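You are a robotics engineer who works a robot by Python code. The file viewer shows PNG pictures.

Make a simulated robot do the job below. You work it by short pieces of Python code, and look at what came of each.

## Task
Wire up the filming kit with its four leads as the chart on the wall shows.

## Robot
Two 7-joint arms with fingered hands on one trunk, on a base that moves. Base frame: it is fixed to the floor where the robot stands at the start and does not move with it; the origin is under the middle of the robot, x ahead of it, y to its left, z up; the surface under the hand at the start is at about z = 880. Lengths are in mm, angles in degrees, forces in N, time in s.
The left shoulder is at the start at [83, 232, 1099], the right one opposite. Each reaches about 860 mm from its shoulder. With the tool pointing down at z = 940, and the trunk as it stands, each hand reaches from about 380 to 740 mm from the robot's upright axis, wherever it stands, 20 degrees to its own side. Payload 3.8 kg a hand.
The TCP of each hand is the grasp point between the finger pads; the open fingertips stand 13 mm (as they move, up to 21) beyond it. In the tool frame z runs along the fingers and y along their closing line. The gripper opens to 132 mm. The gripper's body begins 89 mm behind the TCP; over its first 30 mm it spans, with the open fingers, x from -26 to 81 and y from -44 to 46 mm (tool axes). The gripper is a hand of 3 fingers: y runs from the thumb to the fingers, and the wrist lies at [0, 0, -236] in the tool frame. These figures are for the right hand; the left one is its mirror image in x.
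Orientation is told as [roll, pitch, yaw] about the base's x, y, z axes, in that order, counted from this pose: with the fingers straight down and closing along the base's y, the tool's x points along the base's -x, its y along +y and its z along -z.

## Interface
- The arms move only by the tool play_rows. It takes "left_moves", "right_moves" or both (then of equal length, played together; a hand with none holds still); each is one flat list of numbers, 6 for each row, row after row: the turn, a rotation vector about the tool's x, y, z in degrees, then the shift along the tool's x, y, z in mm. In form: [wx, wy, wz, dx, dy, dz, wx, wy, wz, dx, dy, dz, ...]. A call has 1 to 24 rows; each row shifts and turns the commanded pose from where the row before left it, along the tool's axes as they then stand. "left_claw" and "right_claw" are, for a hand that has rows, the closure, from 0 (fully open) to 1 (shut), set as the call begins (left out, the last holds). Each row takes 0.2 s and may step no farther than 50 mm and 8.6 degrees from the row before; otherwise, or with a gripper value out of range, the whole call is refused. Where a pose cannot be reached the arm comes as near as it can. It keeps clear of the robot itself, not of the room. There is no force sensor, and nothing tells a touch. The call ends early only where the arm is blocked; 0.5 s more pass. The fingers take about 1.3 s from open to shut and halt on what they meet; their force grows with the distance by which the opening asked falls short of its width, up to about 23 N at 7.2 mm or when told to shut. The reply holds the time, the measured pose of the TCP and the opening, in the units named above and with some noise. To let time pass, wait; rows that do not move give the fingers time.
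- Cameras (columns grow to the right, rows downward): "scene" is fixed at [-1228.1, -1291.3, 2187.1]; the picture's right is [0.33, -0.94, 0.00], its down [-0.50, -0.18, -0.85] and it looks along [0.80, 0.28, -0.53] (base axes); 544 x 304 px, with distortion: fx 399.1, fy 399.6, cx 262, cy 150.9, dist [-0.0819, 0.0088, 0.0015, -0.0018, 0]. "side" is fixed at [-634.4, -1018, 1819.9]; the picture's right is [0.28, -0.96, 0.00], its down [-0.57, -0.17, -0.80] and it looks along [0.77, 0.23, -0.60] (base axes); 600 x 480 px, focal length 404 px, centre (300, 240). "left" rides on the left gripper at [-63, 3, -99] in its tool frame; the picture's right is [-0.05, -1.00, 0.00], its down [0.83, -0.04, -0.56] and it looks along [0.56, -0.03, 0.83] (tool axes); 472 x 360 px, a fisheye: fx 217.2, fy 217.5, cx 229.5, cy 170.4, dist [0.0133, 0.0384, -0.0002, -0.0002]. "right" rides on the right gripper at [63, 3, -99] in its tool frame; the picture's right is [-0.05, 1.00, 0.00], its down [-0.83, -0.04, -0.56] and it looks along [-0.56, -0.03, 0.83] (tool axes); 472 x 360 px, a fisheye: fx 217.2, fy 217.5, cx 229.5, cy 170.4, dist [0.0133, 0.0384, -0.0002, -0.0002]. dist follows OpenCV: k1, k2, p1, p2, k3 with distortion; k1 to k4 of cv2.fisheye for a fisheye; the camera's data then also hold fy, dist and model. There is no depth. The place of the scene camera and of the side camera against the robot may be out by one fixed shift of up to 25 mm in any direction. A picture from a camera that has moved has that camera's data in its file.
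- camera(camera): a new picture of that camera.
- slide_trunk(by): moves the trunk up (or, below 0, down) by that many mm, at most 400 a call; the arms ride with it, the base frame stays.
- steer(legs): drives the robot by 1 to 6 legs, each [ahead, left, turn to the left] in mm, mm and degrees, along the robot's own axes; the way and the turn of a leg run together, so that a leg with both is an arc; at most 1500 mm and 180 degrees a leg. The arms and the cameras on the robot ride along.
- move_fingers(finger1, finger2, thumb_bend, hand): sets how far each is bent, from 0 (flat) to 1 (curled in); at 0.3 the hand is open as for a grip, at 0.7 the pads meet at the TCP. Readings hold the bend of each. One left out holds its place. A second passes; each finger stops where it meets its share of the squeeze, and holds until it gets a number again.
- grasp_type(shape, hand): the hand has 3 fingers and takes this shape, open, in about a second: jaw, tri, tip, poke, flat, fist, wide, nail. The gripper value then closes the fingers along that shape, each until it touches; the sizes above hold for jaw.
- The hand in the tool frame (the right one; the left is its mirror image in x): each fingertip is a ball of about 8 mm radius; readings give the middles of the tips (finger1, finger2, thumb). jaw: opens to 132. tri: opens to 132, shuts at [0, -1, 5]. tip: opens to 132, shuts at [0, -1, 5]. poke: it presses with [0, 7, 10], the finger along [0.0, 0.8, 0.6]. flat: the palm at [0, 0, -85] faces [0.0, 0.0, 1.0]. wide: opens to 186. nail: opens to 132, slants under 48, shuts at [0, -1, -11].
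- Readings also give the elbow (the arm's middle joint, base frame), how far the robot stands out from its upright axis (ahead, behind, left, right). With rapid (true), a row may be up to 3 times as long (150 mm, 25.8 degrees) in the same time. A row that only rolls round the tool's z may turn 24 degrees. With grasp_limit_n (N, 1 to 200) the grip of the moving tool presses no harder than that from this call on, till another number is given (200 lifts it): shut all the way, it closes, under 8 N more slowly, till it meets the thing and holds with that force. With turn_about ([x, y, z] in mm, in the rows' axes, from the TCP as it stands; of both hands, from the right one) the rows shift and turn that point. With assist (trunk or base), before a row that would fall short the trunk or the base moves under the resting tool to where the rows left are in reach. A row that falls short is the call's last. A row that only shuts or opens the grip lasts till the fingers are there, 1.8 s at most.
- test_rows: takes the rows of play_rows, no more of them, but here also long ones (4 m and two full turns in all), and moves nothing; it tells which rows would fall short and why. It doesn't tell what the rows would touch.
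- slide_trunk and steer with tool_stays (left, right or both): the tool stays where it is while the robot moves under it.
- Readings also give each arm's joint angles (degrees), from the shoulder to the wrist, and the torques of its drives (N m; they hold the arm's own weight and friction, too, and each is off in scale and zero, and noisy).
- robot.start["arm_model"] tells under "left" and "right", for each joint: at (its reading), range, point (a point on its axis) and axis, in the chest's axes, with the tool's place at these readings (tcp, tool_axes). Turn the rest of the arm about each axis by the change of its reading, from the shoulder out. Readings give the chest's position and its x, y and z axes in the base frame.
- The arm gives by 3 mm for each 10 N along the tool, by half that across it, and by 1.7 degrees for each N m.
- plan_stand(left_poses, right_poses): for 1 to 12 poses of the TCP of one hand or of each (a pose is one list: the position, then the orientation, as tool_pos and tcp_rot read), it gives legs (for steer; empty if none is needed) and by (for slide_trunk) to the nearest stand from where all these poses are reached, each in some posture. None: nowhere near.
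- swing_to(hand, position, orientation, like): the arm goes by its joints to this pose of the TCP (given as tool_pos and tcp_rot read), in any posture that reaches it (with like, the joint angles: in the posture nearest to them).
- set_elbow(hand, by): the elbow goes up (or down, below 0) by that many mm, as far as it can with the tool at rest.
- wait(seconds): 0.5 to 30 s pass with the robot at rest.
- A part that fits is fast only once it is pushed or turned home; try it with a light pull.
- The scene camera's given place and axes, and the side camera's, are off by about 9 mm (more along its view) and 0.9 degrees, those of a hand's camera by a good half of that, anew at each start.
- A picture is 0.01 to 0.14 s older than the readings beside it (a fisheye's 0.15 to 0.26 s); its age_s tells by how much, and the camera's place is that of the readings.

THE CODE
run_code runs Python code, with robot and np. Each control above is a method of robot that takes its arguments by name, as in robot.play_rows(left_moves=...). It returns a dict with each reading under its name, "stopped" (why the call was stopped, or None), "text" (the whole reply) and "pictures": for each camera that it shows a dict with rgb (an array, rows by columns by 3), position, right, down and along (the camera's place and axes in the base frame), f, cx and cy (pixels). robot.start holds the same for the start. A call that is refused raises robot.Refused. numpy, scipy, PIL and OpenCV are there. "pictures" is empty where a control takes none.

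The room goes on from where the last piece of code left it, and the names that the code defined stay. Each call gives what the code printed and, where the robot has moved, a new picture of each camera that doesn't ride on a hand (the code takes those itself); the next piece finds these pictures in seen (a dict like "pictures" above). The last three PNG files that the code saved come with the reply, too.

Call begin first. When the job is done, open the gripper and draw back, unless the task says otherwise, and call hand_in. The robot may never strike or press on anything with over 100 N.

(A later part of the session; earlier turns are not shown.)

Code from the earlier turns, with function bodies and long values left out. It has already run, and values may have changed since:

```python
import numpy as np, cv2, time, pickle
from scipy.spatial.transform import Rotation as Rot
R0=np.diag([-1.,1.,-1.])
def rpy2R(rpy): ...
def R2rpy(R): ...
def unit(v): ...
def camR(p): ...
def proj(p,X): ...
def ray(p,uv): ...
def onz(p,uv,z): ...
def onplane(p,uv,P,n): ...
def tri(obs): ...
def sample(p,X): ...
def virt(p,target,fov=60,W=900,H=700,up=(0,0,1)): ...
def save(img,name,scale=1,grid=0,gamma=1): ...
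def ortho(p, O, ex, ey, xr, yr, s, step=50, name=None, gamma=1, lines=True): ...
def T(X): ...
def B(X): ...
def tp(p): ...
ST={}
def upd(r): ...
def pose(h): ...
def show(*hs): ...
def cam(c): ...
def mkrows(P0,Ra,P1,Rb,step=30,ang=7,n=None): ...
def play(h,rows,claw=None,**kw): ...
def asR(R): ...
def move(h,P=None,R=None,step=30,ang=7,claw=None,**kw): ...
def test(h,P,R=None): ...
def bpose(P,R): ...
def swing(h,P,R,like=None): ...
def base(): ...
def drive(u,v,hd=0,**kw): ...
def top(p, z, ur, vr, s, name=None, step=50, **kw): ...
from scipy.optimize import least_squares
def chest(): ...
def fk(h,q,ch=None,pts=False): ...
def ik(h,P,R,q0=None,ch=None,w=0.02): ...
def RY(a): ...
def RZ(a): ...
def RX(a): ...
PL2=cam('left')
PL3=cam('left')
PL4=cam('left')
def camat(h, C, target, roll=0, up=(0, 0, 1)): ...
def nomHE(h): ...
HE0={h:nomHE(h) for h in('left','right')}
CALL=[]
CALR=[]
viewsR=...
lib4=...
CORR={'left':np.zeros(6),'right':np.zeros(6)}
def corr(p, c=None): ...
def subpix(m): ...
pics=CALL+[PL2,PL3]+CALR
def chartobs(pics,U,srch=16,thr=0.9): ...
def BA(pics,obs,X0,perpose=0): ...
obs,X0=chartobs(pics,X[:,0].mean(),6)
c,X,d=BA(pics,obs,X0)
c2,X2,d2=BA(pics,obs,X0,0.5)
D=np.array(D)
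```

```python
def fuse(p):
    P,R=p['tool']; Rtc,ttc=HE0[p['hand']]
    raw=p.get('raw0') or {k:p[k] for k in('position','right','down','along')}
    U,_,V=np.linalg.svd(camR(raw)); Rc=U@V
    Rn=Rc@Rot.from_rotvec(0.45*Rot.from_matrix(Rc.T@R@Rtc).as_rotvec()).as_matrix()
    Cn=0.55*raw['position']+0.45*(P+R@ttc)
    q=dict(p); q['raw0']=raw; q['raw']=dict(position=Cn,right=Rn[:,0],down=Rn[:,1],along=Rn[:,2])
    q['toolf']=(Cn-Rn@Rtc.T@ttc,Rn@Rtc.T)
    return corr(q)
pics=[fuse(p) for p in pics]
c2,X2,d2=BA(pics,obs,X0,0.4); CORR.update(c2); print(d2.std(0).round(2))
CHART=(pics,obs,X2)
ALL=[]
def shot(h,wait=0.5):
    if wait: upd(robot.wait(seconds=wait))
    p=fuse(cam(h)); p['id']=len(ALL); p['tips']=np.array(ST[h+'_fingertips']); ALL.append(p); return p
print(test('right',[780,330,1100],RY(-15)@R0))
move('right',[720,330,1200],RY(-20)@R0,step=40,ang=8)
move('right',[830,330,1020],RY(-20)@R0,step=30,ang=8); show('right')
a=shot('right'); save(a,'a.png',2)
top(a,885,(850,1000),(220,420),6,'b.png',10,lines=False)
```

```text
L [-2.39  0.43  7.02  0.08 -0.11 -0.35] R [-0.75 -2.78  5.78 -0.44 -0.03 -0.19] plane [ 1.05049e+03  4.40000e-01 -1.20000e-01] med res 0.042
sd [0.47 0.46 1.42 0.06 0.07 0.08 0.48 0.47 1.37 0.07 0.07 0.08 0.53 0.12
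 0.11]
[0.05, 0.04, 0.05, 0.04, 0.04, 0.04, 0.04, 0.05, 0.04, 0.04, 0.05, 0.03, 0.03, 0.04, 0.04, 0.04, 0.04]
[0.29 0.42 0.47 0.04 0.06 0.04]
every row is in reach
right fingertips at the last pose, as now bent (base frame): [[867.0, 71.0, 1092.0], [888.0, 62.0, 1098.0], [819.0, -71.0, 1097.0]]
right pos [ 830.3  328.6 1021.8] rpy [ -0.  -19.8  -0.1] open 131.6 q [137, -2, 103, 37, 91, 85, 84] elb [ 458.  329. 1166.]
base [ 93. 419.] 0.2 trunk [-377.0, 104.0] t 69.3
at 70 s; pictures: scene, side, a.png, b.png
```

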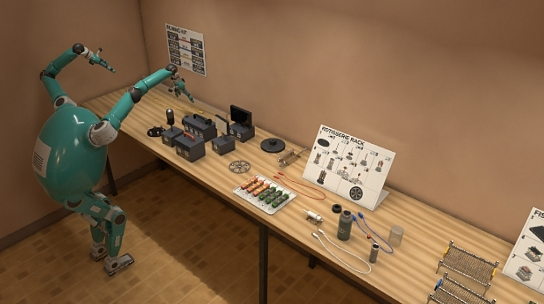

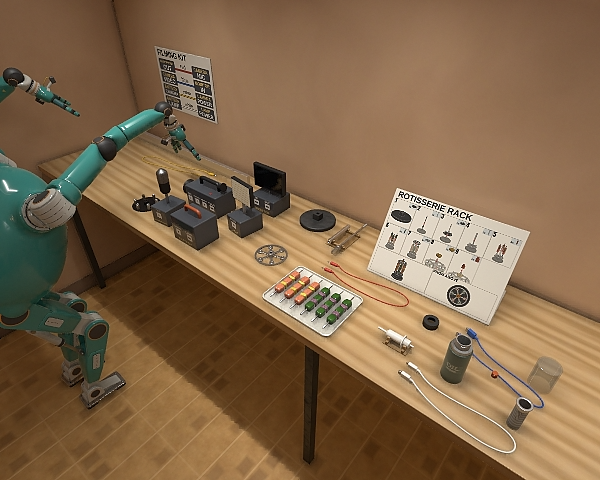

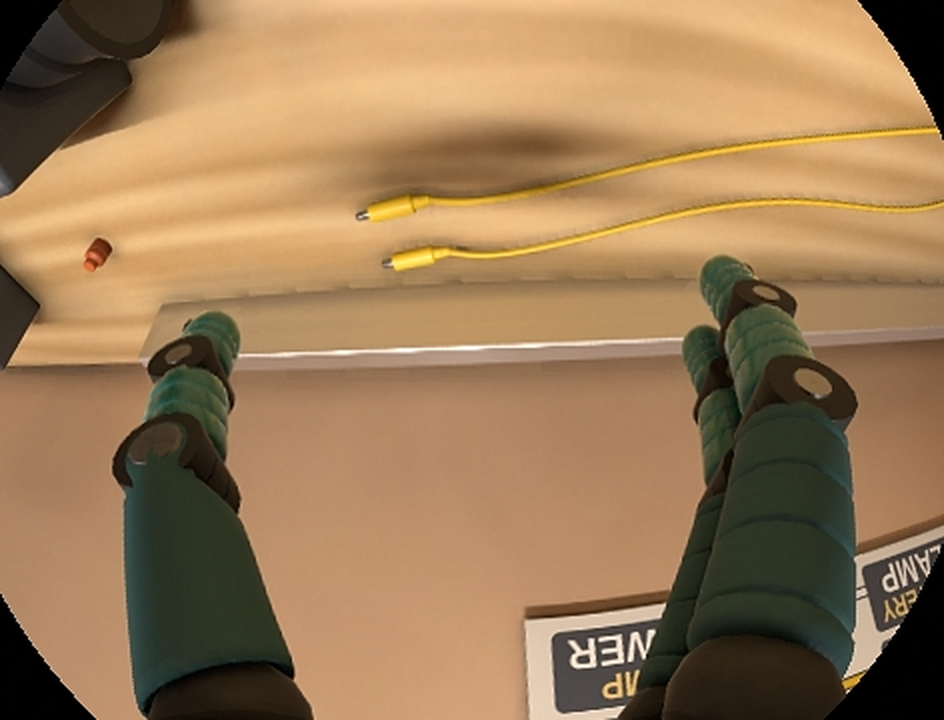

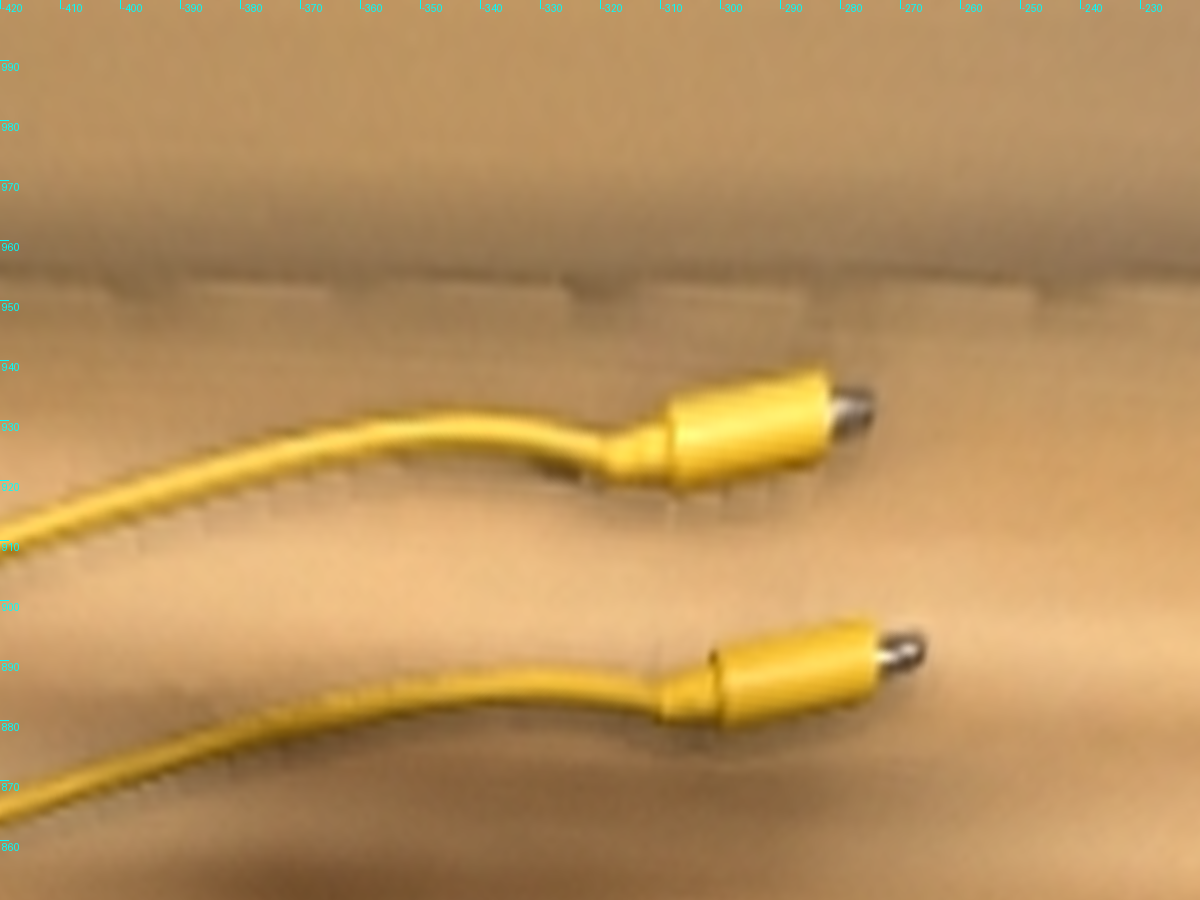

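```python
move('right',[800,380,1060],RY(-20)@R0)
ims=[]; SH={}
def grip(h,c,n=None,**kw):
    r=upd(robot.play_rows(**{h+'_moves':[0.]*6*(n or 1),h+'_claw':float(c)},**kw)); return r
for sh in ['jaw','tri','tip','nail']:
    upd(robot.grasp_type(shape=sh,hand='right'))
    for c in [0,0.5,0.7,0.8,0.9,1.0]:
        grip('right',c); print(sh,c,ST['right_opening'],ST['right_bend'],ST['right_fingertips'])
        if c in(0.7,0.9):
            p=shot('right'); SH[sh,c]=p; ims.append(p['rgb'][::-1,::-1])
save(np.vstack([np.hstack(ims[0::2]),np.hstack(ims[1::2])]),'a.png',gamma=0.7)
```

```text
jaw 0 131.6 [0.3, 0.3, 0.3] [[11.7, 73.3, 5.1], [-12.2, 73.9, 5.3], [0.3, -75.1, 4.4]]
jaw 0.5 63.7 [0.51, 0.51, 0.5] [[12.6, 39.5, 4.7], [-12.4, 39.7, 5.4], [-0.4, -41.4, 3.7]]
jaw 0.7 34.1 [0.6, 0.6, 0.6] [[11.7, 24.2, 5.0], [-11.6, 23.5, 5.2], [-0.2, -24.0, 2.5]]
jaw 0.8 25.1 [0.63, 0.63, 0.63] [[12.2, 20.3, 4.5], [-11.8, 19.5, 5.0], [-0.2, -20.3, 3.2]]
jaw 0.9 13.4 [0.67, 0.67, 0.66] [[12.8, 13.0, 4.2], [-12.5, 13.0, 4.9], [-0.6, -13.1, 2.5]]
jaw 1.0 0.1 [0.72, 0.72, 0.71] [[11.1, 2.5, 3.7], [-11.6, 1.8, 3.8], [0.5, -1.4, 1.9]]
tri 0 131.5 [0.3, 0.3, 0.3] [[11.5, 74.1, 5.1], [-12.4, 73.0, 5.4], [0.5, -75.6, 3.8]]
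tri 0.5 64.7 [0.51, 0.51, 0.5] [[12.4, 40.0, 4.7], [-11.4, 39.9, 5.5], [-0.1, -42.5, 4.3]]
tri 0.7 38.9 [0.58, 0.58, 0.58] [[11.5, 27.1, 5.3], [-12.8, 27.0, 5.3], [-0.4, -28.0, 3.5]]
tri 0.8 25.9 [0.63, 0.63, 0.62] [[11.7, 18.9, 4.8], [-11.4, 20.0, 5.3], [0.2, -21.6, 2.8]]
tri 0.9 12.0 [0.66, 0.66, 0.67] [[11.7, 14.3, 5.1], [-11.5, 14.1, 4.8], [-0.1, -16.1, 3.4]]
tri 1.0 0.0 [0.72, 0.72, 0.7] [[11.6, 4.2, 4.6], [-11.1, 3.5, 4.1], [-0.4, -2.1, 2.0]]
tip 0 130.6 [0.3, 0.3, 0.31] [[11.7, 74.6, 5.1], [-12.1, 73.9, 4.9], [0.5, -75.1, 3.6]]
tip 0.5 65.1 [0.51, 0.51, 0.5] [[11.0, 39.4, 4.7], [-11.7, 39.7, 4.9], [0.4, -41.1, 3.6]]
tip 0.7 38.7 [0.58, 0.58, 0.58] [[11.4, 27.3, 5.2], [-11.6, 27.3, 4.2], [-0.4, -27.5, 3.3]]
tip 0.8 28.0 [0.62, 0.62, 0.62] [[12.1, 21.4, 4.9], [-11.8, 21.3, 5.2], [-0.5, -20.6, 3.4]]
tip 0.9 13.6 [0.67, 0.67, 0.66] [[11.6, 13.5, 4.5], [-12.3, 14.2, 5.2], [0.4, -15.9, 3.8]]
tip 1.0 0.0 [0.71, 0.71, 0.7] [[11.8, 4.9, 4.7], [-11.2, 4.8, 4.1], [0.3, -2.5, 3.4]]
nail 0 131.6 [0.3, 0.3, 0.3] [[12.5, 73.0, 5.1], [-11.8, 73.5, 5.0], [0.8, -75.6, 3.3]]
nail 0.5 66.4 [0.52, 0.52, 0.45] [[12.6, 39.2, 1.2], [-12.4, 39.4, 1.8], [0.2, -40.6, 1.3]]
nail 0.7 38.2 [0.63, 0.63, 0.45] [[11.6, 28.3, -11.2], [-12.0, 27.0, -10.9], [-0.1, -29.8, -11.9]]
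nail 0.8 26.3 [0.68, 0.68, 0.51] [[11.9, 21.2, -11.2], [-12.0, 20.0, -11.5], [-0.3, -22.6, -12.6]]
nail 0.9 13.3 [0.72, 0.72, 0.56] [[12.2, 13.2, -11.3], [-12.4, 13.8, -10.8], [-0.5, -15.0, -13.1]]
nail 1.0 0.0 [0.77, 0.77, 0.88] [[12.3, 2.7, -12.8], [-11.9, 4.1, -12.2], [-0.1, -6.2, -13.0]]
at 107 s; pictures: scene, side, a.png
```

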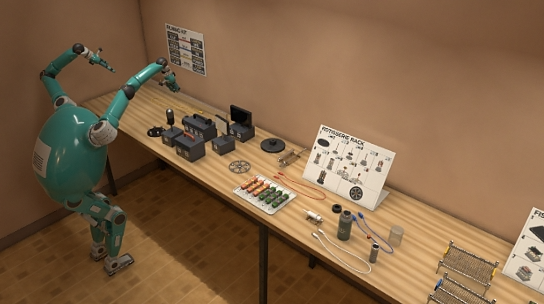

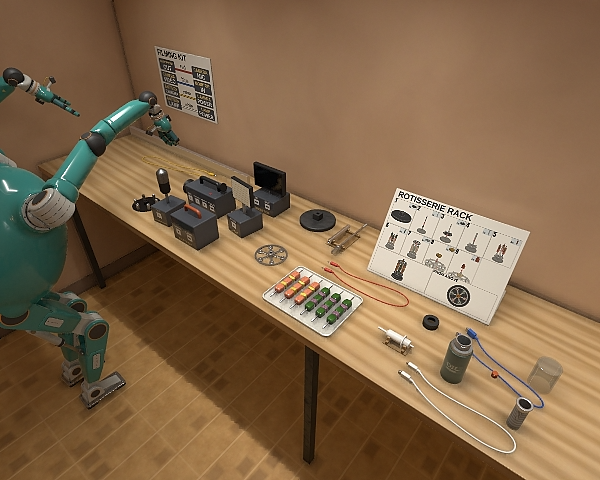

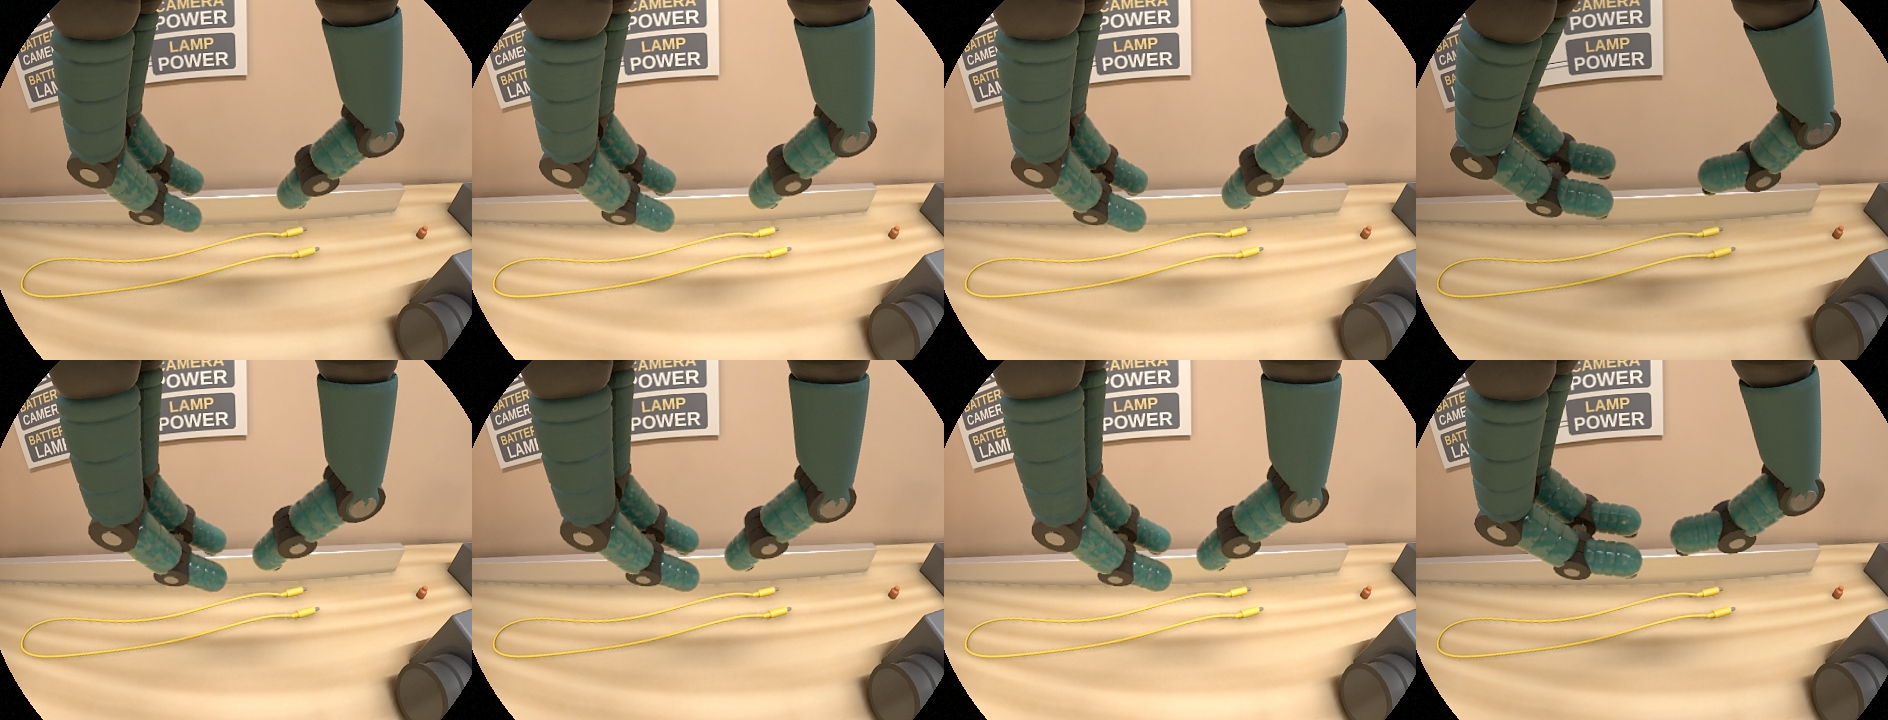

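```python
grip('right',0.88)
move('right',[640,380,1080],R0)
P,R=camat('left',np.array([620,600,1140.]),[640,380,1110],0)
print(P.round(),R2rpy(R).round(),test('left',P,R))
for ro in (0,30,60,90,-30):
  for C in ([600,600,1140.],[560,590,1170.]):
    P,R=camat('left',np.array(C),[640,380,1110],ro); print(ro,C,P.round(),test('left',P,R)[:100].split('\n')[0],ik('left',P,R))
```

```text
[ 631.  484. 1127.] [174. -64. 102.] every row is in reach
left fingertips at the last pose, as now bent (base frame): [[843.0, 178.0, 1142.0], [841.0, 168.0, 1121.0], [699.0, 216.0, 1124.0]]
0 [600, 600, 1140.0] [ 621.  485. 1127.] every row is in reach (array([ 102.16473803,   78.30689768,  -84.58145973,  108.25084499,
       -120.82955654,  -49.96459347,  -58.55229737]), 0.0008730673591311938, 35.74915501065702)
0 [560, 590, 1170.0] [ 601.  484. 1142.] every row is in reach (array([  97.49847035,   86.65501109,  -73.17126199,  123.43206324,
       -105.27423337,  -30.35545439,  -74.60577377]), 0.0005145218144224195, 20.567936764418164)
30 [600, 600, 1140.0] [ 620.  485. 1127.] every row is in reach (array([ 106.62731973,   72.22079075,  -86.3671226 ,   91.99520238,
       -141.12523711,  -64.25876018,  -64.04249897]), 0.002501403841944504, 22.874762891704336)
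30 [560, 590, 1170.0] [ 600.  483. 1142.] every row is in reach (array([ 115.33893828,   83.39050254,  -92.5276446 ,  108.92551799,
       -134.28491133,  -46.74095461,  -69.42729513]), 0.006346712370721183, 29.71508866673804)
60 [600, 600, 1140.0] [ 619.  485. 1126.] left hand would fall short: row 2 (row 2: joint 7 at its end (1 is at the shoulder); short by 41.0 m (array([ 126.74714475,   65.44388273, -110.89386892,   77.94354506,
       -143.43465869,  -81.51942126,  -84.54869477]), 0.0003416335432922453, 20.565341314405828)
60 [560, 590, 1170.0] [ 599.  483. 1141.] left hand would fall short: row 2 (row 2: joint 7 at its end (1 is at the shoulder); short by 17.0 m (array([ 134.01253845,   77.20421243, -111.52785499,   95.69132845,
       -146.67614742,  -61.78784296,  -80.11531984]), 0.00046981266721043985, 17.323852580927678)
90 [600, 600, 1140.0] [ 618.  485. 1125.] left hand would fall short: row 2 (row 2: joint 7 at its end (1 is at the shoulder); short by 84.0 m (array([ 136.74573971,   61.33017606, -119.42142776,   70.16513975,
       -152.49006756,  -86.72324748, -103.3671569 ]), 0.00048754022515729093, 11.509932436123137)
90 [560, 590, 1170.0] [ 598.  483. 1140.] left hand would fall short: row 2 (row 2: joint 7 at its end (1 is at the shoulder); short by 60.0 m (array([ 148.41243096,   70.59896355, -124.99842844,   86.9197942 ,
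       -155.55169201,  -69.99814541,  -95.78880832]), 0.0018987881410469263, 8.448307988597833)
-30 [600, 600, 1140.0] [ 622.  486. 1126.] every row is in reach (array([ 96.55882229,  83.6629149 , -76.11466508, 123.42482816,
       -90.69724646, -34.20505205, -61.36251627]), 0.0028476803033077604, 20.57517183756967)
-30 [560, 590, 1170.0] [ 602.  484. 1142.] every row is in reach (array([  95.41340182,   88.15397344,  -66.94788505,  136.32843909,
        -46.0804762 ,  -28.73892916, -104.93953343]), 0.0013763198391592447, 7.671560911320142)
at 110 s; pictures: scene, side
```

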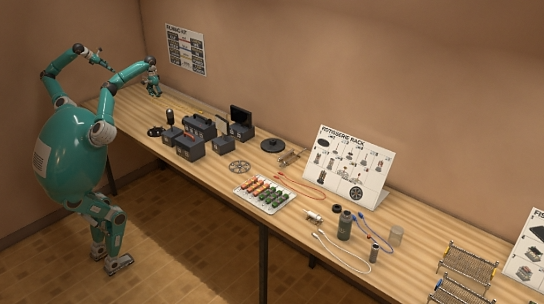

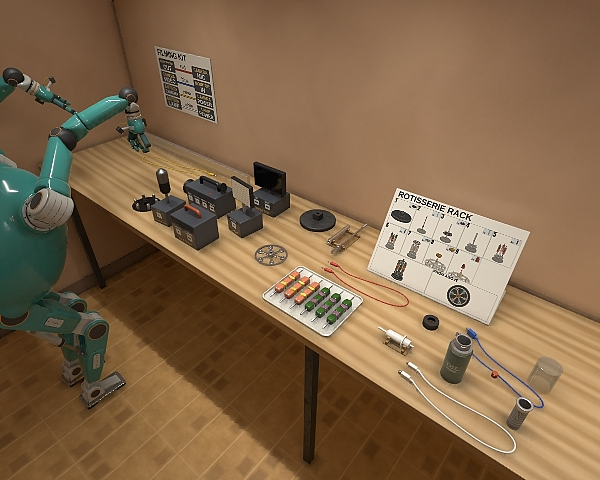

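```python
P,R=camat('left',np.array([635,620,1130.]),[640,380,1110],0)
move('left',P+[0,100,30],R,step=30,ang=8); move('left',P,R); show()
upd(robot.wait(seconds=0.5)); a=shot('left'); Pr,Rr=pose('right'); HV1=(a,Pr,Rr,ST['right_fingertips'])
ortho(a,Pr+Rr@[0,30,0],Rr[:,0],-Rr[:,2],(-70,110),(-30,200),4,10,'a.png',lines=False,gamma=0.7)
move('right',[640,380,1080],RZ(85)@R0,ang=8); show('right')
a=shot('left'); Pr,Rr=pose('right'); HV2=(a,Pr,Rr,ST['right_fingertips'])
ortho(a,Pr+Rr@[-12,0,0],Rr[:,1],-Rr[:,2],(-90,90),(-30,200),4,10,'b.png',lines=False,gamma=0.7); print(ST['right_fingertips'],ST['right_opening'])
```

```text
STOPPED: stopped in row 11 (left hand): the arm was blocked; the commanded pose is now the measured one
move off by [-23.   45.7  12.5] 29.9
STOPPED: stopped in row 2 (left hand): the arm was blocked; the commanded pose is now the measured one
move off by [-22.5 136.8  40. ] 27.9
left pos [ 615.3  639.7 1162.8] rpy [-143.7  -76.8   76.3] open 131.9 q [56, 42, 28, 110, -70, 67, -111] elb [354. 847. 870.]
right pos [ 639.8  382.4 1078.9] rpy [-0.2  0.   0.2] open 14.6 q [157, -19, 114, 67, 76, 109, 75] elb [ 363.  429. 1211.]
base [ 93. 420.] 0.3 trunk [-375.0, 106.0] t 116.5
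right pos [ 640.   380.3 1080. ] rpy [ 0.  0. 85.] open 14.6 q [160, -18, 120, 67, 72, 107, -10] elb [ 359.  428. 1224.]
base [ 93. 420.] 0.3 trunk [-375.0, 106.0] t 120.1
[[11.6, 16.4, -11.3], [-12.3, 16.2, -11.2], [-0.8, -17.6, -12.0]] 14.6
at 121 s; pictures: scene, side, a.png, b.png
```

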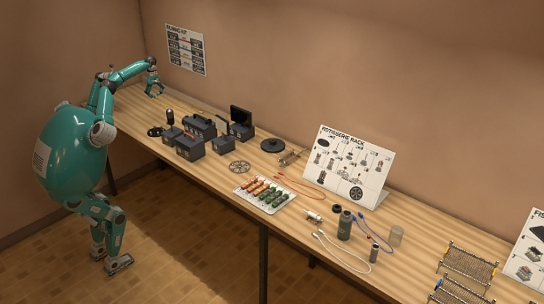

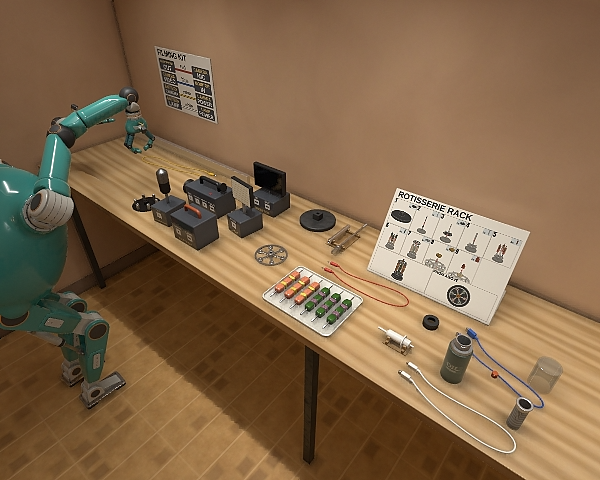

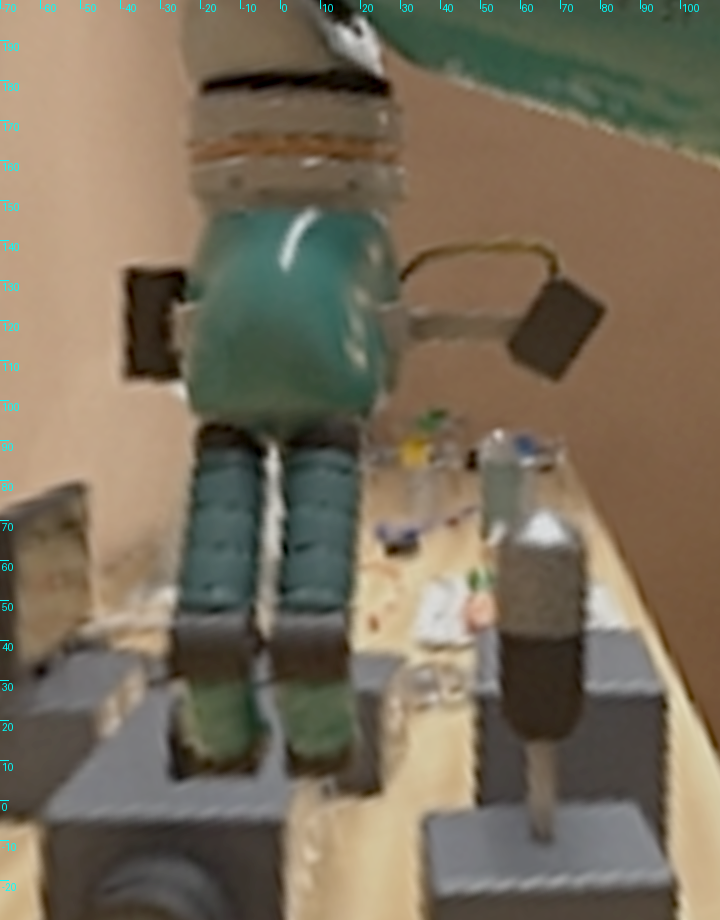

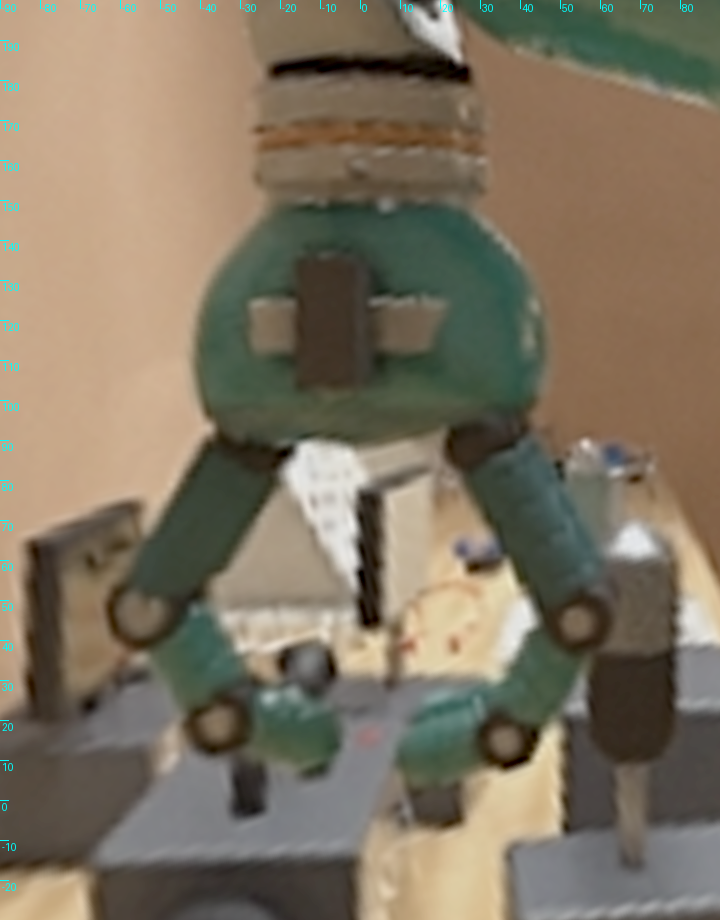

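```python
class Halt(Exception): pass
def armpts(h):
    X,R,P=fk(h,ST[h+'_joint angles'],pts=True); return P
def play(h,rows,claw=None,chunk=24,**kw):
    r=None
    for i in range(0,len(rows),chunk):
        a={h+'_moves':[float(x) for row in rows[i:i+chunk] for x in row]}
        if claw is not None: a[h+'_claw']=float(claw)
        r=upd(robot.play_rows(**a,**kw))
        if r.get('stopped'): show(h); raise Halt(r['stopped'])
        e=T(ST[h+'_elbow'])
        if e[2]<ELBMIN and e[0]>250: show(h); raise Halt('elbow low')
    return r
ELBMIN=1020
print(armpts('left').round(), ST['left_joint torques'])
r=upd(robot.set_elbow(hand='left',by=120)); show('left'); print(r['text'][:200]); print(ST['left_joint torques'])
```

```text
[[ 149.  598. 1065.]
 [ 168.  664. 1066.]
 [ 217.  718. 1002.]
 [ 354.  847.  873.]
 [ 422.  861.  945.]
 [ 522.  854. 1120.]
 [ 544.  804. 1130.]] [11.9, 10.85, 2.43, 3.38, 0.44, -0.8, -0.22]
left pos [ 615.4  639.9 1162.3] rpy [-143.6  -76.7   76.3] open 131.9 q [43, 76, 8, 109, -25, 38, -143] elb [275. 959. 992.]
base [ 93. 420.] 0.3 trunk [-375.0, 106.0] t 122.3
t: 122.3
left_tool_pos: [816.5, 348.6, 1162.3]
left_tcp_rot: [-143.6, -76.7, 53.3]
left_opening: 131.9
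left_shape: jaw
left_bend: [0.3, 0.3, 0.3]
left_fingertips: [[-11.8, 74.0, 4.7], [11.7, 74.3, 5.3
[9.8, 13.37, 6.77, 1.27, 0.48, -0.4, -0.16]
at 122 s; pictures: scene, side
```

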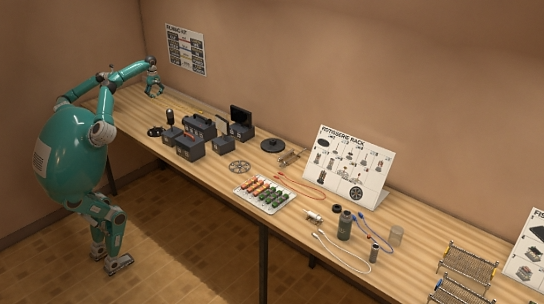

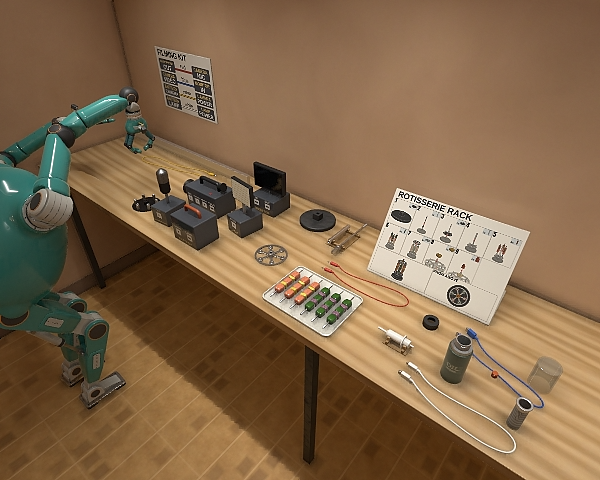

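```python
move('right',[600,330,1200],RY(-15)@R0,ang=8)
drive(90,250,0); show()
upd(robot.set_elbow(hand='left',by=200)); show('left')
move('left',[560,520,1230],RZ(-20)@RY(-55)@R0,ang=8,chunk=4); show()
```

```text
left pos [ 614.4  461.2 1162.3] rpy [-143.9  -76.7   76.2] open 131.9 q [43, 76, 8, 109, -25, 38, -143] elb [275. 788. 989.]
right pos [ 595.5  153.2 1198.6] rpy [  0.  -15.1  -0. ] open 14.6 q [169, -20, 106, 81, 73, 110, 62] elb [ 312.  258. 1258.]
base [ 86. 245.] 0.0 trunk [-375.0, 106.0] t 127.3
left pos [ 614.7  461.6 1161.8] rpy [-143.8  -76.6   76.2] open 131.9 q [41, 90, -2, 109, 5, 36, -169] elb [ 256.  798. 1064.]
base [ 86. 245.] 0.0 trunk [-375.0, 106.0] t 128.6
left pos [ 559.8  520.1 1231.9] rpy [  0.1 -55.3 -20. ] open 131.9 q [-10, 112, 86, 114, -77, 73, -58] elb [ 222.  778. 1199.]
right pos [ 595.6  153.3 1198.5] rpy [ -0.1 -15.2   0. ] open 14.6 q [169, -20, 106, 81, 73, 109, 62] elb [ 316.  262. 1258.]
base [ 86. 245.] 0.0 trunk [-379.0, 102.0] t 131.1
at 131 s; pictures: scene, side
```

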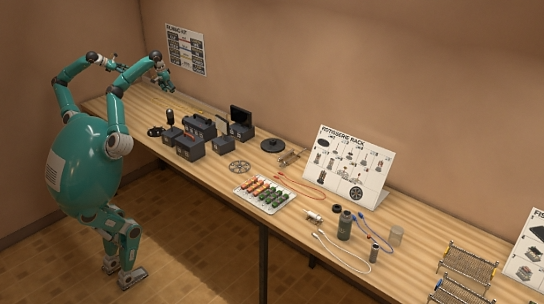

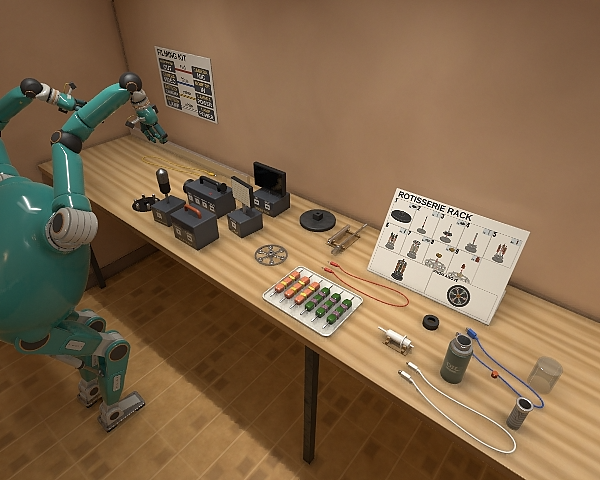

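```python
upd(robot.grasp_type(shape='jaw',hand='right'))
K=[]
for P,R in [([520,130,1190],RY(-5)@R0),([520,-20,1190],RY(-5)@R0),([600,-140,1200],RY(0)@R0),([440,-150,1130],RY(-15)@R0)]:
    tx=test('right',P,R); print(tx[:100].split('\n')[0])
    if tx.startswith('every'):
        move('right',P,R,ang=8); K.append(shot('right')); show('right')
save(np.vstack([np.hstack([p['rgb'][::-1,::-1] for p in (K*4)[i:i+2]]) for i in (0,2)]),'a.png',2,gamma=0.8)
```

```text
right hand would fall short: row 1 (row 1: joint 1, 2, 6 at its end (1 is at the shoulder); short by
every row is in reach
right pos [ 520.2  -22.  1190.6] rpy [-0.  -4.9 -0.2] open 131.2 q [169, -6, 102, 94, 53, 108, 32] elb [ 343.  200. 1301.]
base [ 86. 245.] 0.0 trunk [-379.0, 102.0] t 134.5
every row is in reach
right pos [ 601.9 -138.3 1199.2] rpy [-0.1 -0.1  0.3] open 131.2 q [158, 20, 104, 60, 55, 111, 38] elb [ 412.   60. 1309.]
base [ 86. 245.] 0.0 trunk [-379.0, 102.0] t 136.5
every row is in reach
right pos [ 438.7 -149.2 1130.6] rpy [  0.  -14.6  -0.1] open 131.2 q [159, 5, 86, 118, 58, 99, -4] elb [ 393.  143. 1304.]
base [ 86. 245.] 0.0 trunk [-379.0, 102.0] t 138.7
at 139 s; pictures: scene, side, a.png
```

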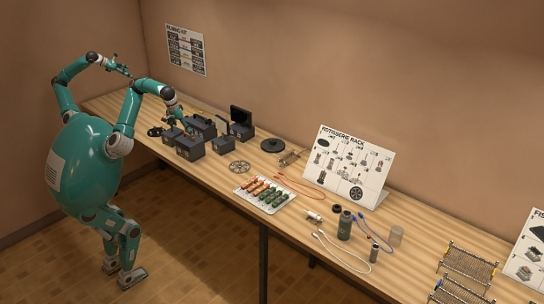

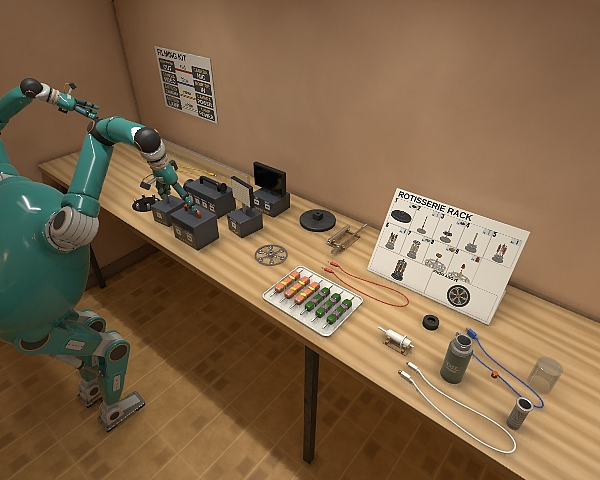

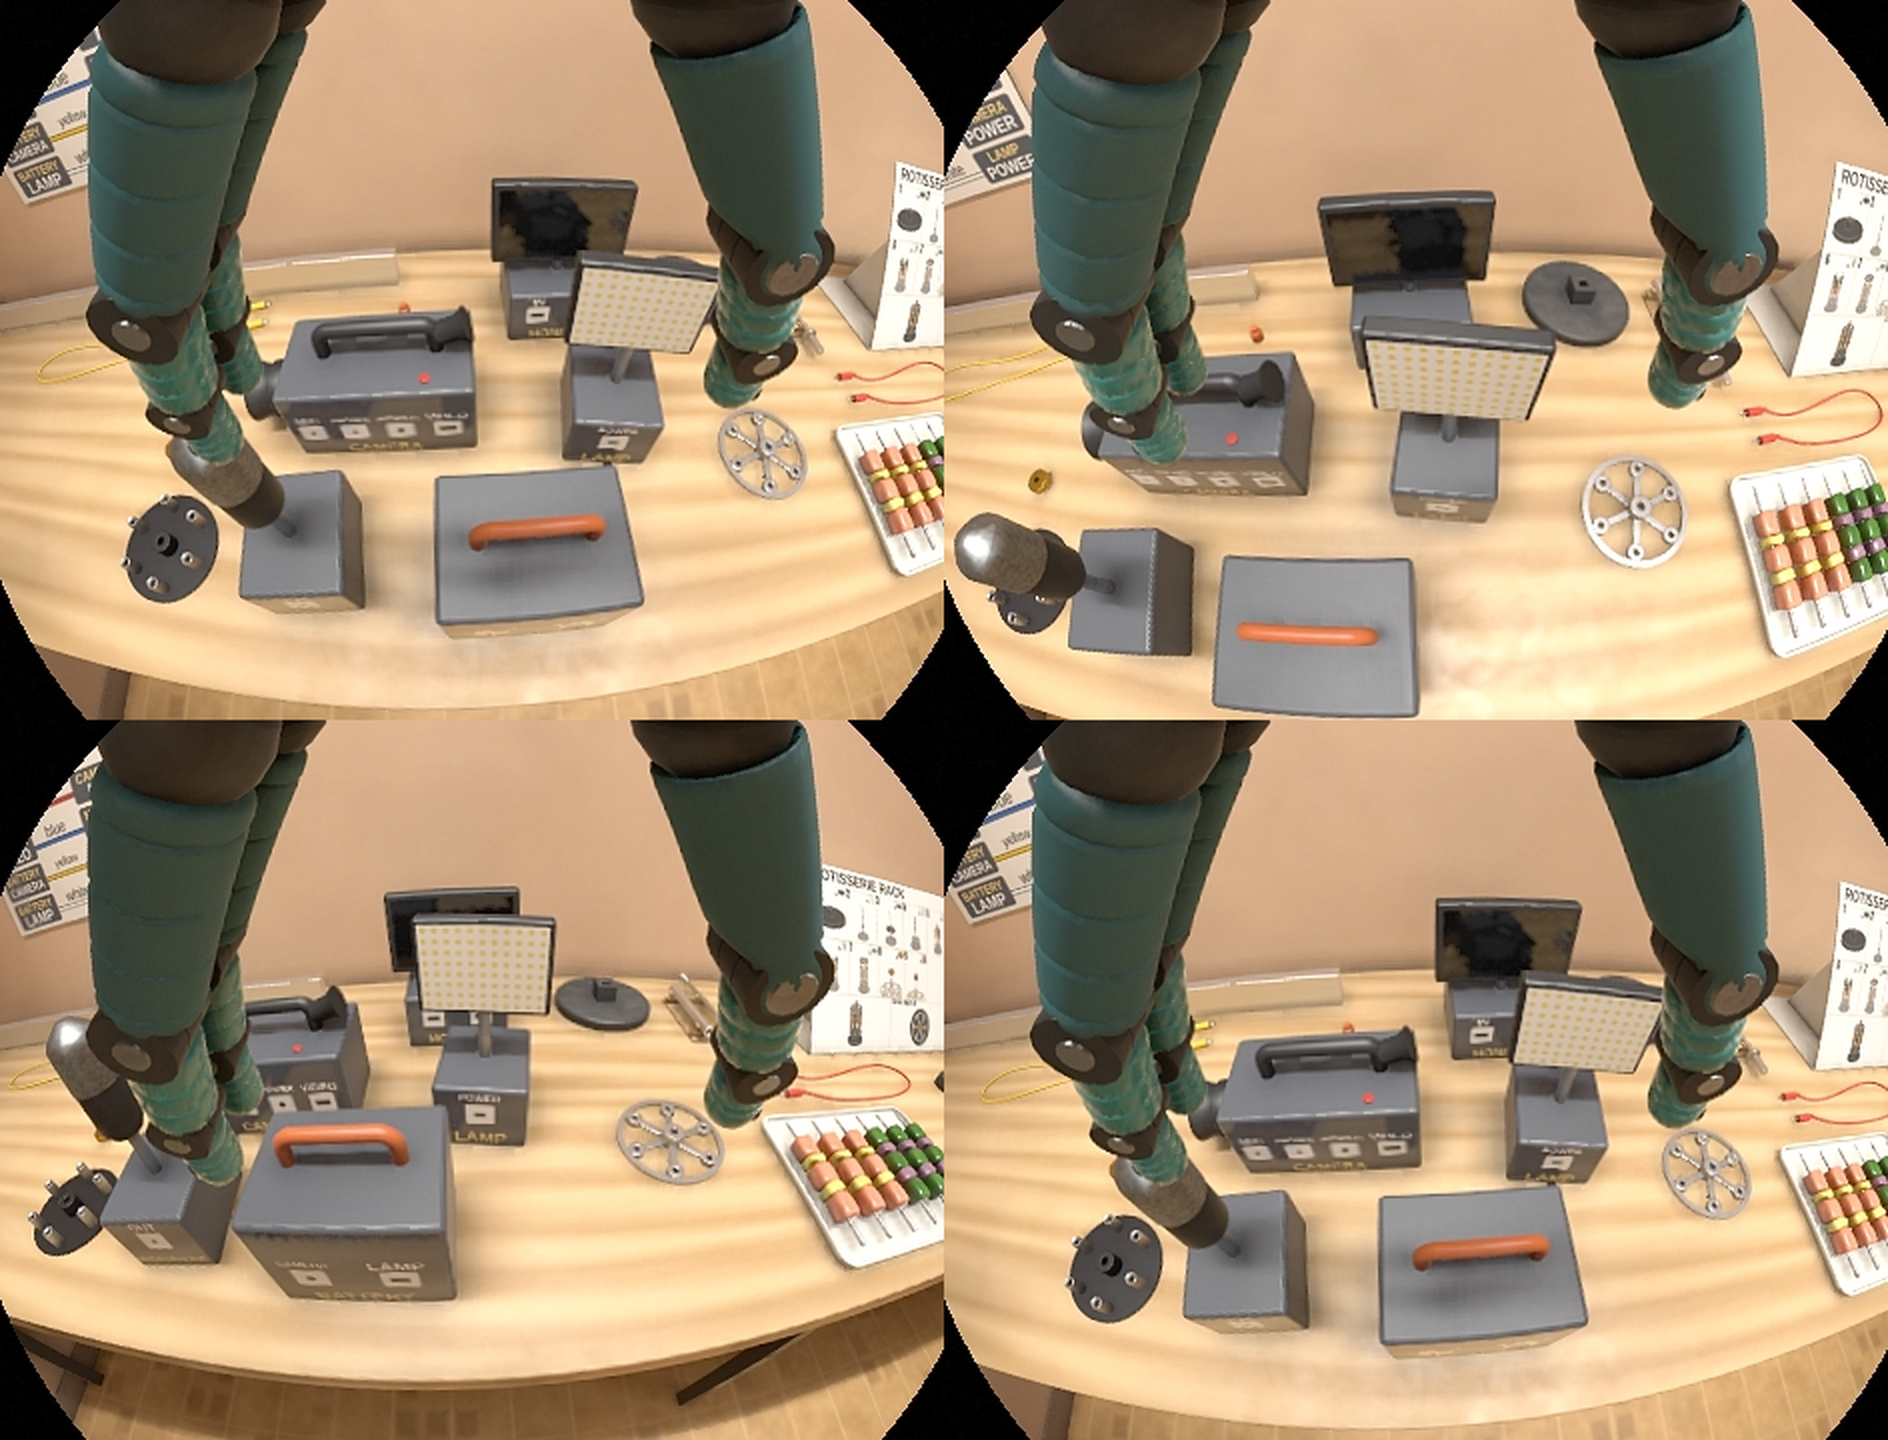

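```python
def kp(i,X,Y):
    X=X%944; Y=Y%720; return (K[i],(471.5-X/2,359.5-Y/2))
pts={'bat BL':[(0,437,478),(1,1226,559)],'bat BR':[(0,621,467),(1,1414,560),(2,446,1108)],'bat FL':[(0,438,623),(1,1215,708),(2,234,1222)],'bat FR':[(0,642,599),(1,1417,714),(2,444,1232)],
'bat handle L':[(0,480,531),(1,1246,632),(2,283,1133)],'bat handle R':[(0,596,523),(1,1368,636),(2,400,1135)],
'mic BR':[(0,340,472),(1,1157,530)],'mic FR':[(0,340,594),(1,1147,653),(2,189,1221)],'mic FL':[(0,241,595),(1,1070,648),(2,102,1211)],'mic head':[(1,992,551),(2,76,1047)],
'cam FR':[(0,475,391),(1,1280,444),(2,343,1058)],'cam BR':[(0,472,313),(1,1295,353),(2,359,1004)],'cam red':[(0,425,378),(1,1232,438),(2,297,1048)],'cam eye':[(0,463,322),(1,1270,380),(2,338,1000)],
'lamp FL':[(0,562,426),(1,1393,485),(2,434,1088)],'lamp FR':[(0,661,426),(1,1497,488),(2,528,1091)],'panel TL':[(0,579,258),(1,1364,326),(2,413,917)],'panel TR':[(1,1553,340),(2,555,921)],'panel BL':[(0,570,345),(1,1367,408),(2,417,1010)],
'scr TL':[(0,493,181),(1,1320,201),(2,386,891)],'scr TR':[(0,636,184),(1,1494,195),(2,519,889)],'scr BL':[(0,494,260),(1,1327,286),(2,393,972)],
's video':[(0,449,428),(1,1268,482),(2,323,1101)],'s power':[(0,402,429),(1,1224,481),(2,282,1103)],'s lamp':[(0,615,442),(1,1444,507),(2,480,1113)],'s in':[(0,538,314),(2,433,1019)],
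'wheel':[(0,764,452),(1,1640,507),(2,672,1140)]}
for k,v in pts.items():
    X,e=tri([kp(*a) for a in v]); print(k,X.round(1),e)
PL4f=fuse(PL4)
for k,a,b in [('cam FL',(0,274,399),(473,468)),('s mic',(0,314,433),(510,512)),('s in',(0,538,314),(785,375)),('red',(0,425,378),(685,456)),('cam handle',(0,325,326),(545,380))]:
    X,e=tri([kp(*a),(PL4f,(b[0]/2.5-.5,b[1]/2.5-.5))]); print(k,X.round(1),e)
```

```text
bat BL [593.8   8.7 986.1] [0.1, 0.1]
bat BR [ 593.3 -129.7  988.7] [1.37, 1.29, 1.05]
bat FL [488.3   6.3 992.4] [1.9, 0.67, 1.65]
bat FR [ 490.6 -127.6  983.9] [0.58, 0.34, 0.34]
bat handle L [ 542.   -22.9 1016.4] [1.92, 0.75, 1.53]
bat handle R [ 543.4  -99.6 1009.8] [2.06, 0.57, 2.01]
mic BR [620.5  98.2 948.5] [0.54, 0.53]
mic FR [515.9  86.3 947.9] [1.52, 2.57, 3.48]
mic FL [506.8 159.7 965.4] [2.12, 0.94, 1.38]
mic head [ 562.3  131.5 1086.8] [0.97, 0.83]
cam FR [693.6 -21.9 967.2] [2.67, 3.01, 1.0]
cam BR [785.8 -23.7 976. ] [1.33, 1.18, 0.43]
cam red [695.2  21.  981.8] [0.82, 0.66, 0.26]
cam eye [ 735.9  -16.2 1008.5] [0.79, 0.21, 0.86]
lamp FL [ 670.2 -109.7  937.9] [3.96, 1.76, 2.93]
lamp FR [ 658.1 -200.5  943.9] [2.3, 1.68, 0.97]
panel TL [ 712.7 -104.5 1094.3] [1.34, 0.96, 0.78]
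panel TR [ 699.9 -220.7 1092.8] [0.58, 0.44]
panel BL [ 699.4 -101.8 1014. ] [2.41, 3.13, 0.77]
scr TL [ 883.7  -52.8 1077.5] [1.38, 0.48, 0.87]
scr TR [ 892.1 -215.  1072.6] [0.54, 0.66, 0.13]
scr BL [872.6 -50.4 977.1] [1.19, 2.67, 1.29]
s video [676.7   3.2 927.9] [0.89, 0.7, 0.26]
s power [677.2  49.  927.6] [0.66, 0.54, 0.24]
s lamp [ 651.1 -155.5  926.8] [0.84, 0.68, 0.46]
s in [ 830.6 -103.5  925.6] [0.3, 0.28]
wheel [ 647.3 -363.9  876.4] [0.98, 1.01, 0.72]
cam FL [674.3 159.8 983.5] [0.42, 0.47]
s mic [673.1 138.5 927. ] [0.49, 0.53]
s in [ 824.3 -102.2  929.1] [0.97, 0.98]
red [692.6  20.6 981.8] [0.4, 0.42]
cam handle [ 736.   115.7 1006.3] [2.3, 2.55]
at 139 s; pictures: none, as the robot has not moved
```

```python
lib5 = r'''
ZT=875.
BOX={'table':(420,1050,-3000,1090,800,ZT,0),'wall':(1048,1200,-3000,1200,0,3000,0),'lwall':(-900,1200,1095,1300,0,3000,0),
'bat':(488,594,-130,9,ZT,988,0),'bath':(534,551,-108,-14,ZT,1023,0),
'mic':(512,620,91,170,ZT,950,-5),'micpost':(556,568,125,137,ZT,1000,0),
'cam':(676,787,-24,161,ZT,982,0),'camh':(722,750,-32,125,ZT,1027,0),'lens':(695,770,161,228,ZT,968,0),
'lamp':(650,756,-200,-112,ZT,950,0),'lpost':(698,712,-166,-152,ZT,1010,0),'panel':(695,718,-223,-101,1003,1098,0),
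'mon':(828,935,-192,-70,ZT,950,0),'scr':(872,900,-217,-49,965,1081,0),'rail':(955,1050,70,1090,ZT,935,0),
'tray':(452,672,-780,-478,ZT,910,0),'sign':(800,1000,-1110,-670,ZT,1200,0),'tool':(790,1030,-560,-465,ZT,960,0),'valve':(550,605,-965,-860,ZT,940,0)}
CYL={'michead':(562,131,23,990,1112),'disc':(560,305,64,ZT,925),'wheel':(647,-364,64,ZT,890),'stand':(935,-360,78,ZT,930),'nut':(688,335,17,ZT,895),'knob':(895,57,10,ZT,900),
'ring':(712,-965,28,ZT,905),'bottle':(570,-1095,36,ZT,1070),'shaker':(535,-1265,22,ZT,1000),'glass':(700,-1290,38,ZT,980)}
def handsph(h,tipy,nail=False):
    s=1 if h=='right' else -1; S=[]
    t=np.clip((tipy-16)/58,0,1)
    if nail and tipy<45: k1=np.array([58+6*t,-45]); k2=np.array([tipy+20,-15]); tp_=np.array([tipy,-11.5])
    else: k1=np.array([48+16*t,-41-6*t]); k2=np.array([tipy+15-14*t,-12-4*t]); tp_=np.array([tipy,4.5])
    poly=[np.array([28,-88.]),k1,k2,tp_]
    for x,sy in[(12,1),(-12,1),(0,-1)]:
        for a,b,r0,r1 in zip(poly[:-1],poly[1:],[11,10.5,8.5],[10.5,8.5,8]):
            for f in np.linspace(0,1,6): q=a+(b-a)*f; S.append([x,sy*q[0],q[1],r0+(r1-r0)*f])
    for y in(-18,0,18):
        for z in(-112,-128): S.append([0,y,z,28])
    for z in range(-150,-215,-15): S.append([0,0,z,32])
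    S.append([0,0,-236,45])
    for y in(-6,8):
        for x,z in[(63,-101),(70,-110),(45,-110)]: S.append([s*x,y,z,12])
    S.append([-s*30,0,-112,14])
    return np.array(S)
def sdist(X,r,skip=()):
    best=(1e9,None,0)
    for k,(u0,u1,v0,v1,z0,z1,yw) in BOX.items():
        if k in skip: continue
        c=np.array([u0+u1,v0+v1,z0+z1])/2; hf=np.array([u1-u0,v1-v0,z1-z0])/2
        Y=X-c
        if yw: Y=Y@RZ(yw)
        q=np.abs(Y)-hf; d=np.linalg.norm(np.maximum(q,0),axis=1)+np.minimum(q.max(1),0)-r
        i=d.argmin()
        if d[i]<best[0]: best=(d[i],k,i)
    for k,(u,v,rr,z0,z1) in CYL.items():
        if k in skip: continue
        q=np.c_[np.hypot(X[:,0]-u,X[:,1]-v)-rr,np.abs(X[:,2]-(z0+z1)/2)-(z1-z0)/2]
        d=np.linalg.norm(np.maximum(q,0),axis=1)+np.minimum(q.max(1),0)-r; i=d.argmin()
        if d[i]<best[0]: best=(d[i],k,i)
    return best
def curhand(h):
    t=np.array(ST[h+'_fingertips']); return float(np.abs(t[:,1]).mean()), ST[h+'_shape']=='nail'
def clear(h,P,R,hand=None,skip=()):
    S=handsph(h,*(hand or curhand(h))); X=np.asarray(P,float)+S[:,:3]@asR(R).T
    d,k,i=sdist(X,S[:,3],skip); return round(float(d),1),k,S[i,:3].round().astype(int).tolist()
def armsph(h):
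    P=armpts(h); f=np.linspace(0,1,8)[:,None]
    X=np.vstack([P[1]+(P[3]-P[1])*f,P[3]+(P[5]-P[3])*f]); return X,np.full(len(X),50.)
def allsph(h,P=None,R=None):
    if P is None: P,R=pose(h)
    S=handsph(h,*curhand(h)); return P+S[:,:3]@R.T,S[:,3]
def pathclear(h,P,R,hand=None,skip=()):
    P0,Ra=pose(h); rv=Rot.from_matrix(Ra.T@R).as_rotvec()
    n=int(max(2,np.linalg.norm(P-P0)/8,np.linalg.norm(rv)*30))
    return min((clear(h,P0+(P-P0)*f,Ra@Rot.from_rotvec(rv*f).as_matrix(),hand,skip) for f in np.linspace(1/n,1,n)),key=lambda a:a[0])
def go(h,P=None,R=None,margin=12,skip=(),chunk=6,step=30,ang=8,tst=True,**kw):
    P0,Ra=pose(h); P=P0 if P is None else np.asarray(P,float); R=Ra if R is None else asR(R)
    c=pathclear(h,P,R,skip=skip)
    if c[0]<margin: raise Halt('path too near: %s'%(c,))
    rows=mkrows(P0,Ra,P,R,step,ang)
    if tst:
        tx=test(h,P,R)
        if not tx.startswith('every'): raise Halt(tx[:400])
    for i in range(0,len(rows),chunk):
        play(h,rows[i:i+chunk],**kw)
        d=sdist(*armsph(h))
        if d[0]<25: show(h); raise Halt('arm near %s'%(d,))
    P1,R1=pose(h); e=np.linalg.norm(P1-P); ea=np.degrees(Rot.from_matrix(R1.T@R).magnitude())
    if e>3 or ea>1.5: print('move off by',(P1-P).round(1),round(ea,1))
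    return c
'''
open('lib5.py','w').write(lib5); exec(lib5)
ELBMIN=960
print(clear('right',*pose('right')),clear('left',*pose('left')),sdist(*armsph('right')),sdist(*armsph('left')))
drive(-120,150,0); show()
FV=[]
for P,R in [([430,-60,960],RY(-30)@R0),([440,0,950],RZ(-35)@RY(-40)@R0),([440,-130,950],RZ(40)@RY(-40)@R0),([440,-60,1030],RY(5)@R0),([445,125,950],RY(-30)@R0),([440,70,950],RZ(35)@RY(-40)@R0)]:
    print(clear('right',P,R),test('right',P,R)[:100].split('\n')[0])
```

```text
(126.5, 'bath', [-12, 74, 4]) (306.9, 'disc', [0, -74, 4]) (np.float64(189.28474965766904), 'michead', np.int64(7)) (np.float64(266.3346667572141), 'lwall', np.int64(7))
left pos [ 355.   424.2 1231.9] rpy [  0.1 -55.3 -20.4] open 131.9 q [-10, 112, 86, 114, -77, 73, -58] elb [  14.  686. 1202.]
right pos [ 232.3 -244.2 1130.6] rpy [  0.1 -14.7  -0.3] open 131.2 q [159, 5, 86, 118, 58, 99, -4] elb [ 184.   48. 1299.]
base [-119.  150.] -0.3 trunk [-380.0, 101.0] t 140.9
(37.7, 'bat', [-12, 74, 4]) every row is in reach
(36.5, 'mic', [12, 74, 4]) right hand would fall short: row 1 (row 1: joint 2, 6 at its end (1 is at the shoulder); short by 17
(47.0, 'bat', [0, -74, 4]) every row is in reach
(43.8, 'bat', [-12, 74, 4]) every row is in reach
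(50.4, 'bat', [0, -74, 4]) right hand would fall short: row 1 (row 1: joint 1, 2 at its end (1 is at the shoulder); short by 25
(-4.4, 'bat', [0, -74, 4]) every row is in reach
at 141 s; pictures: scene, side
```

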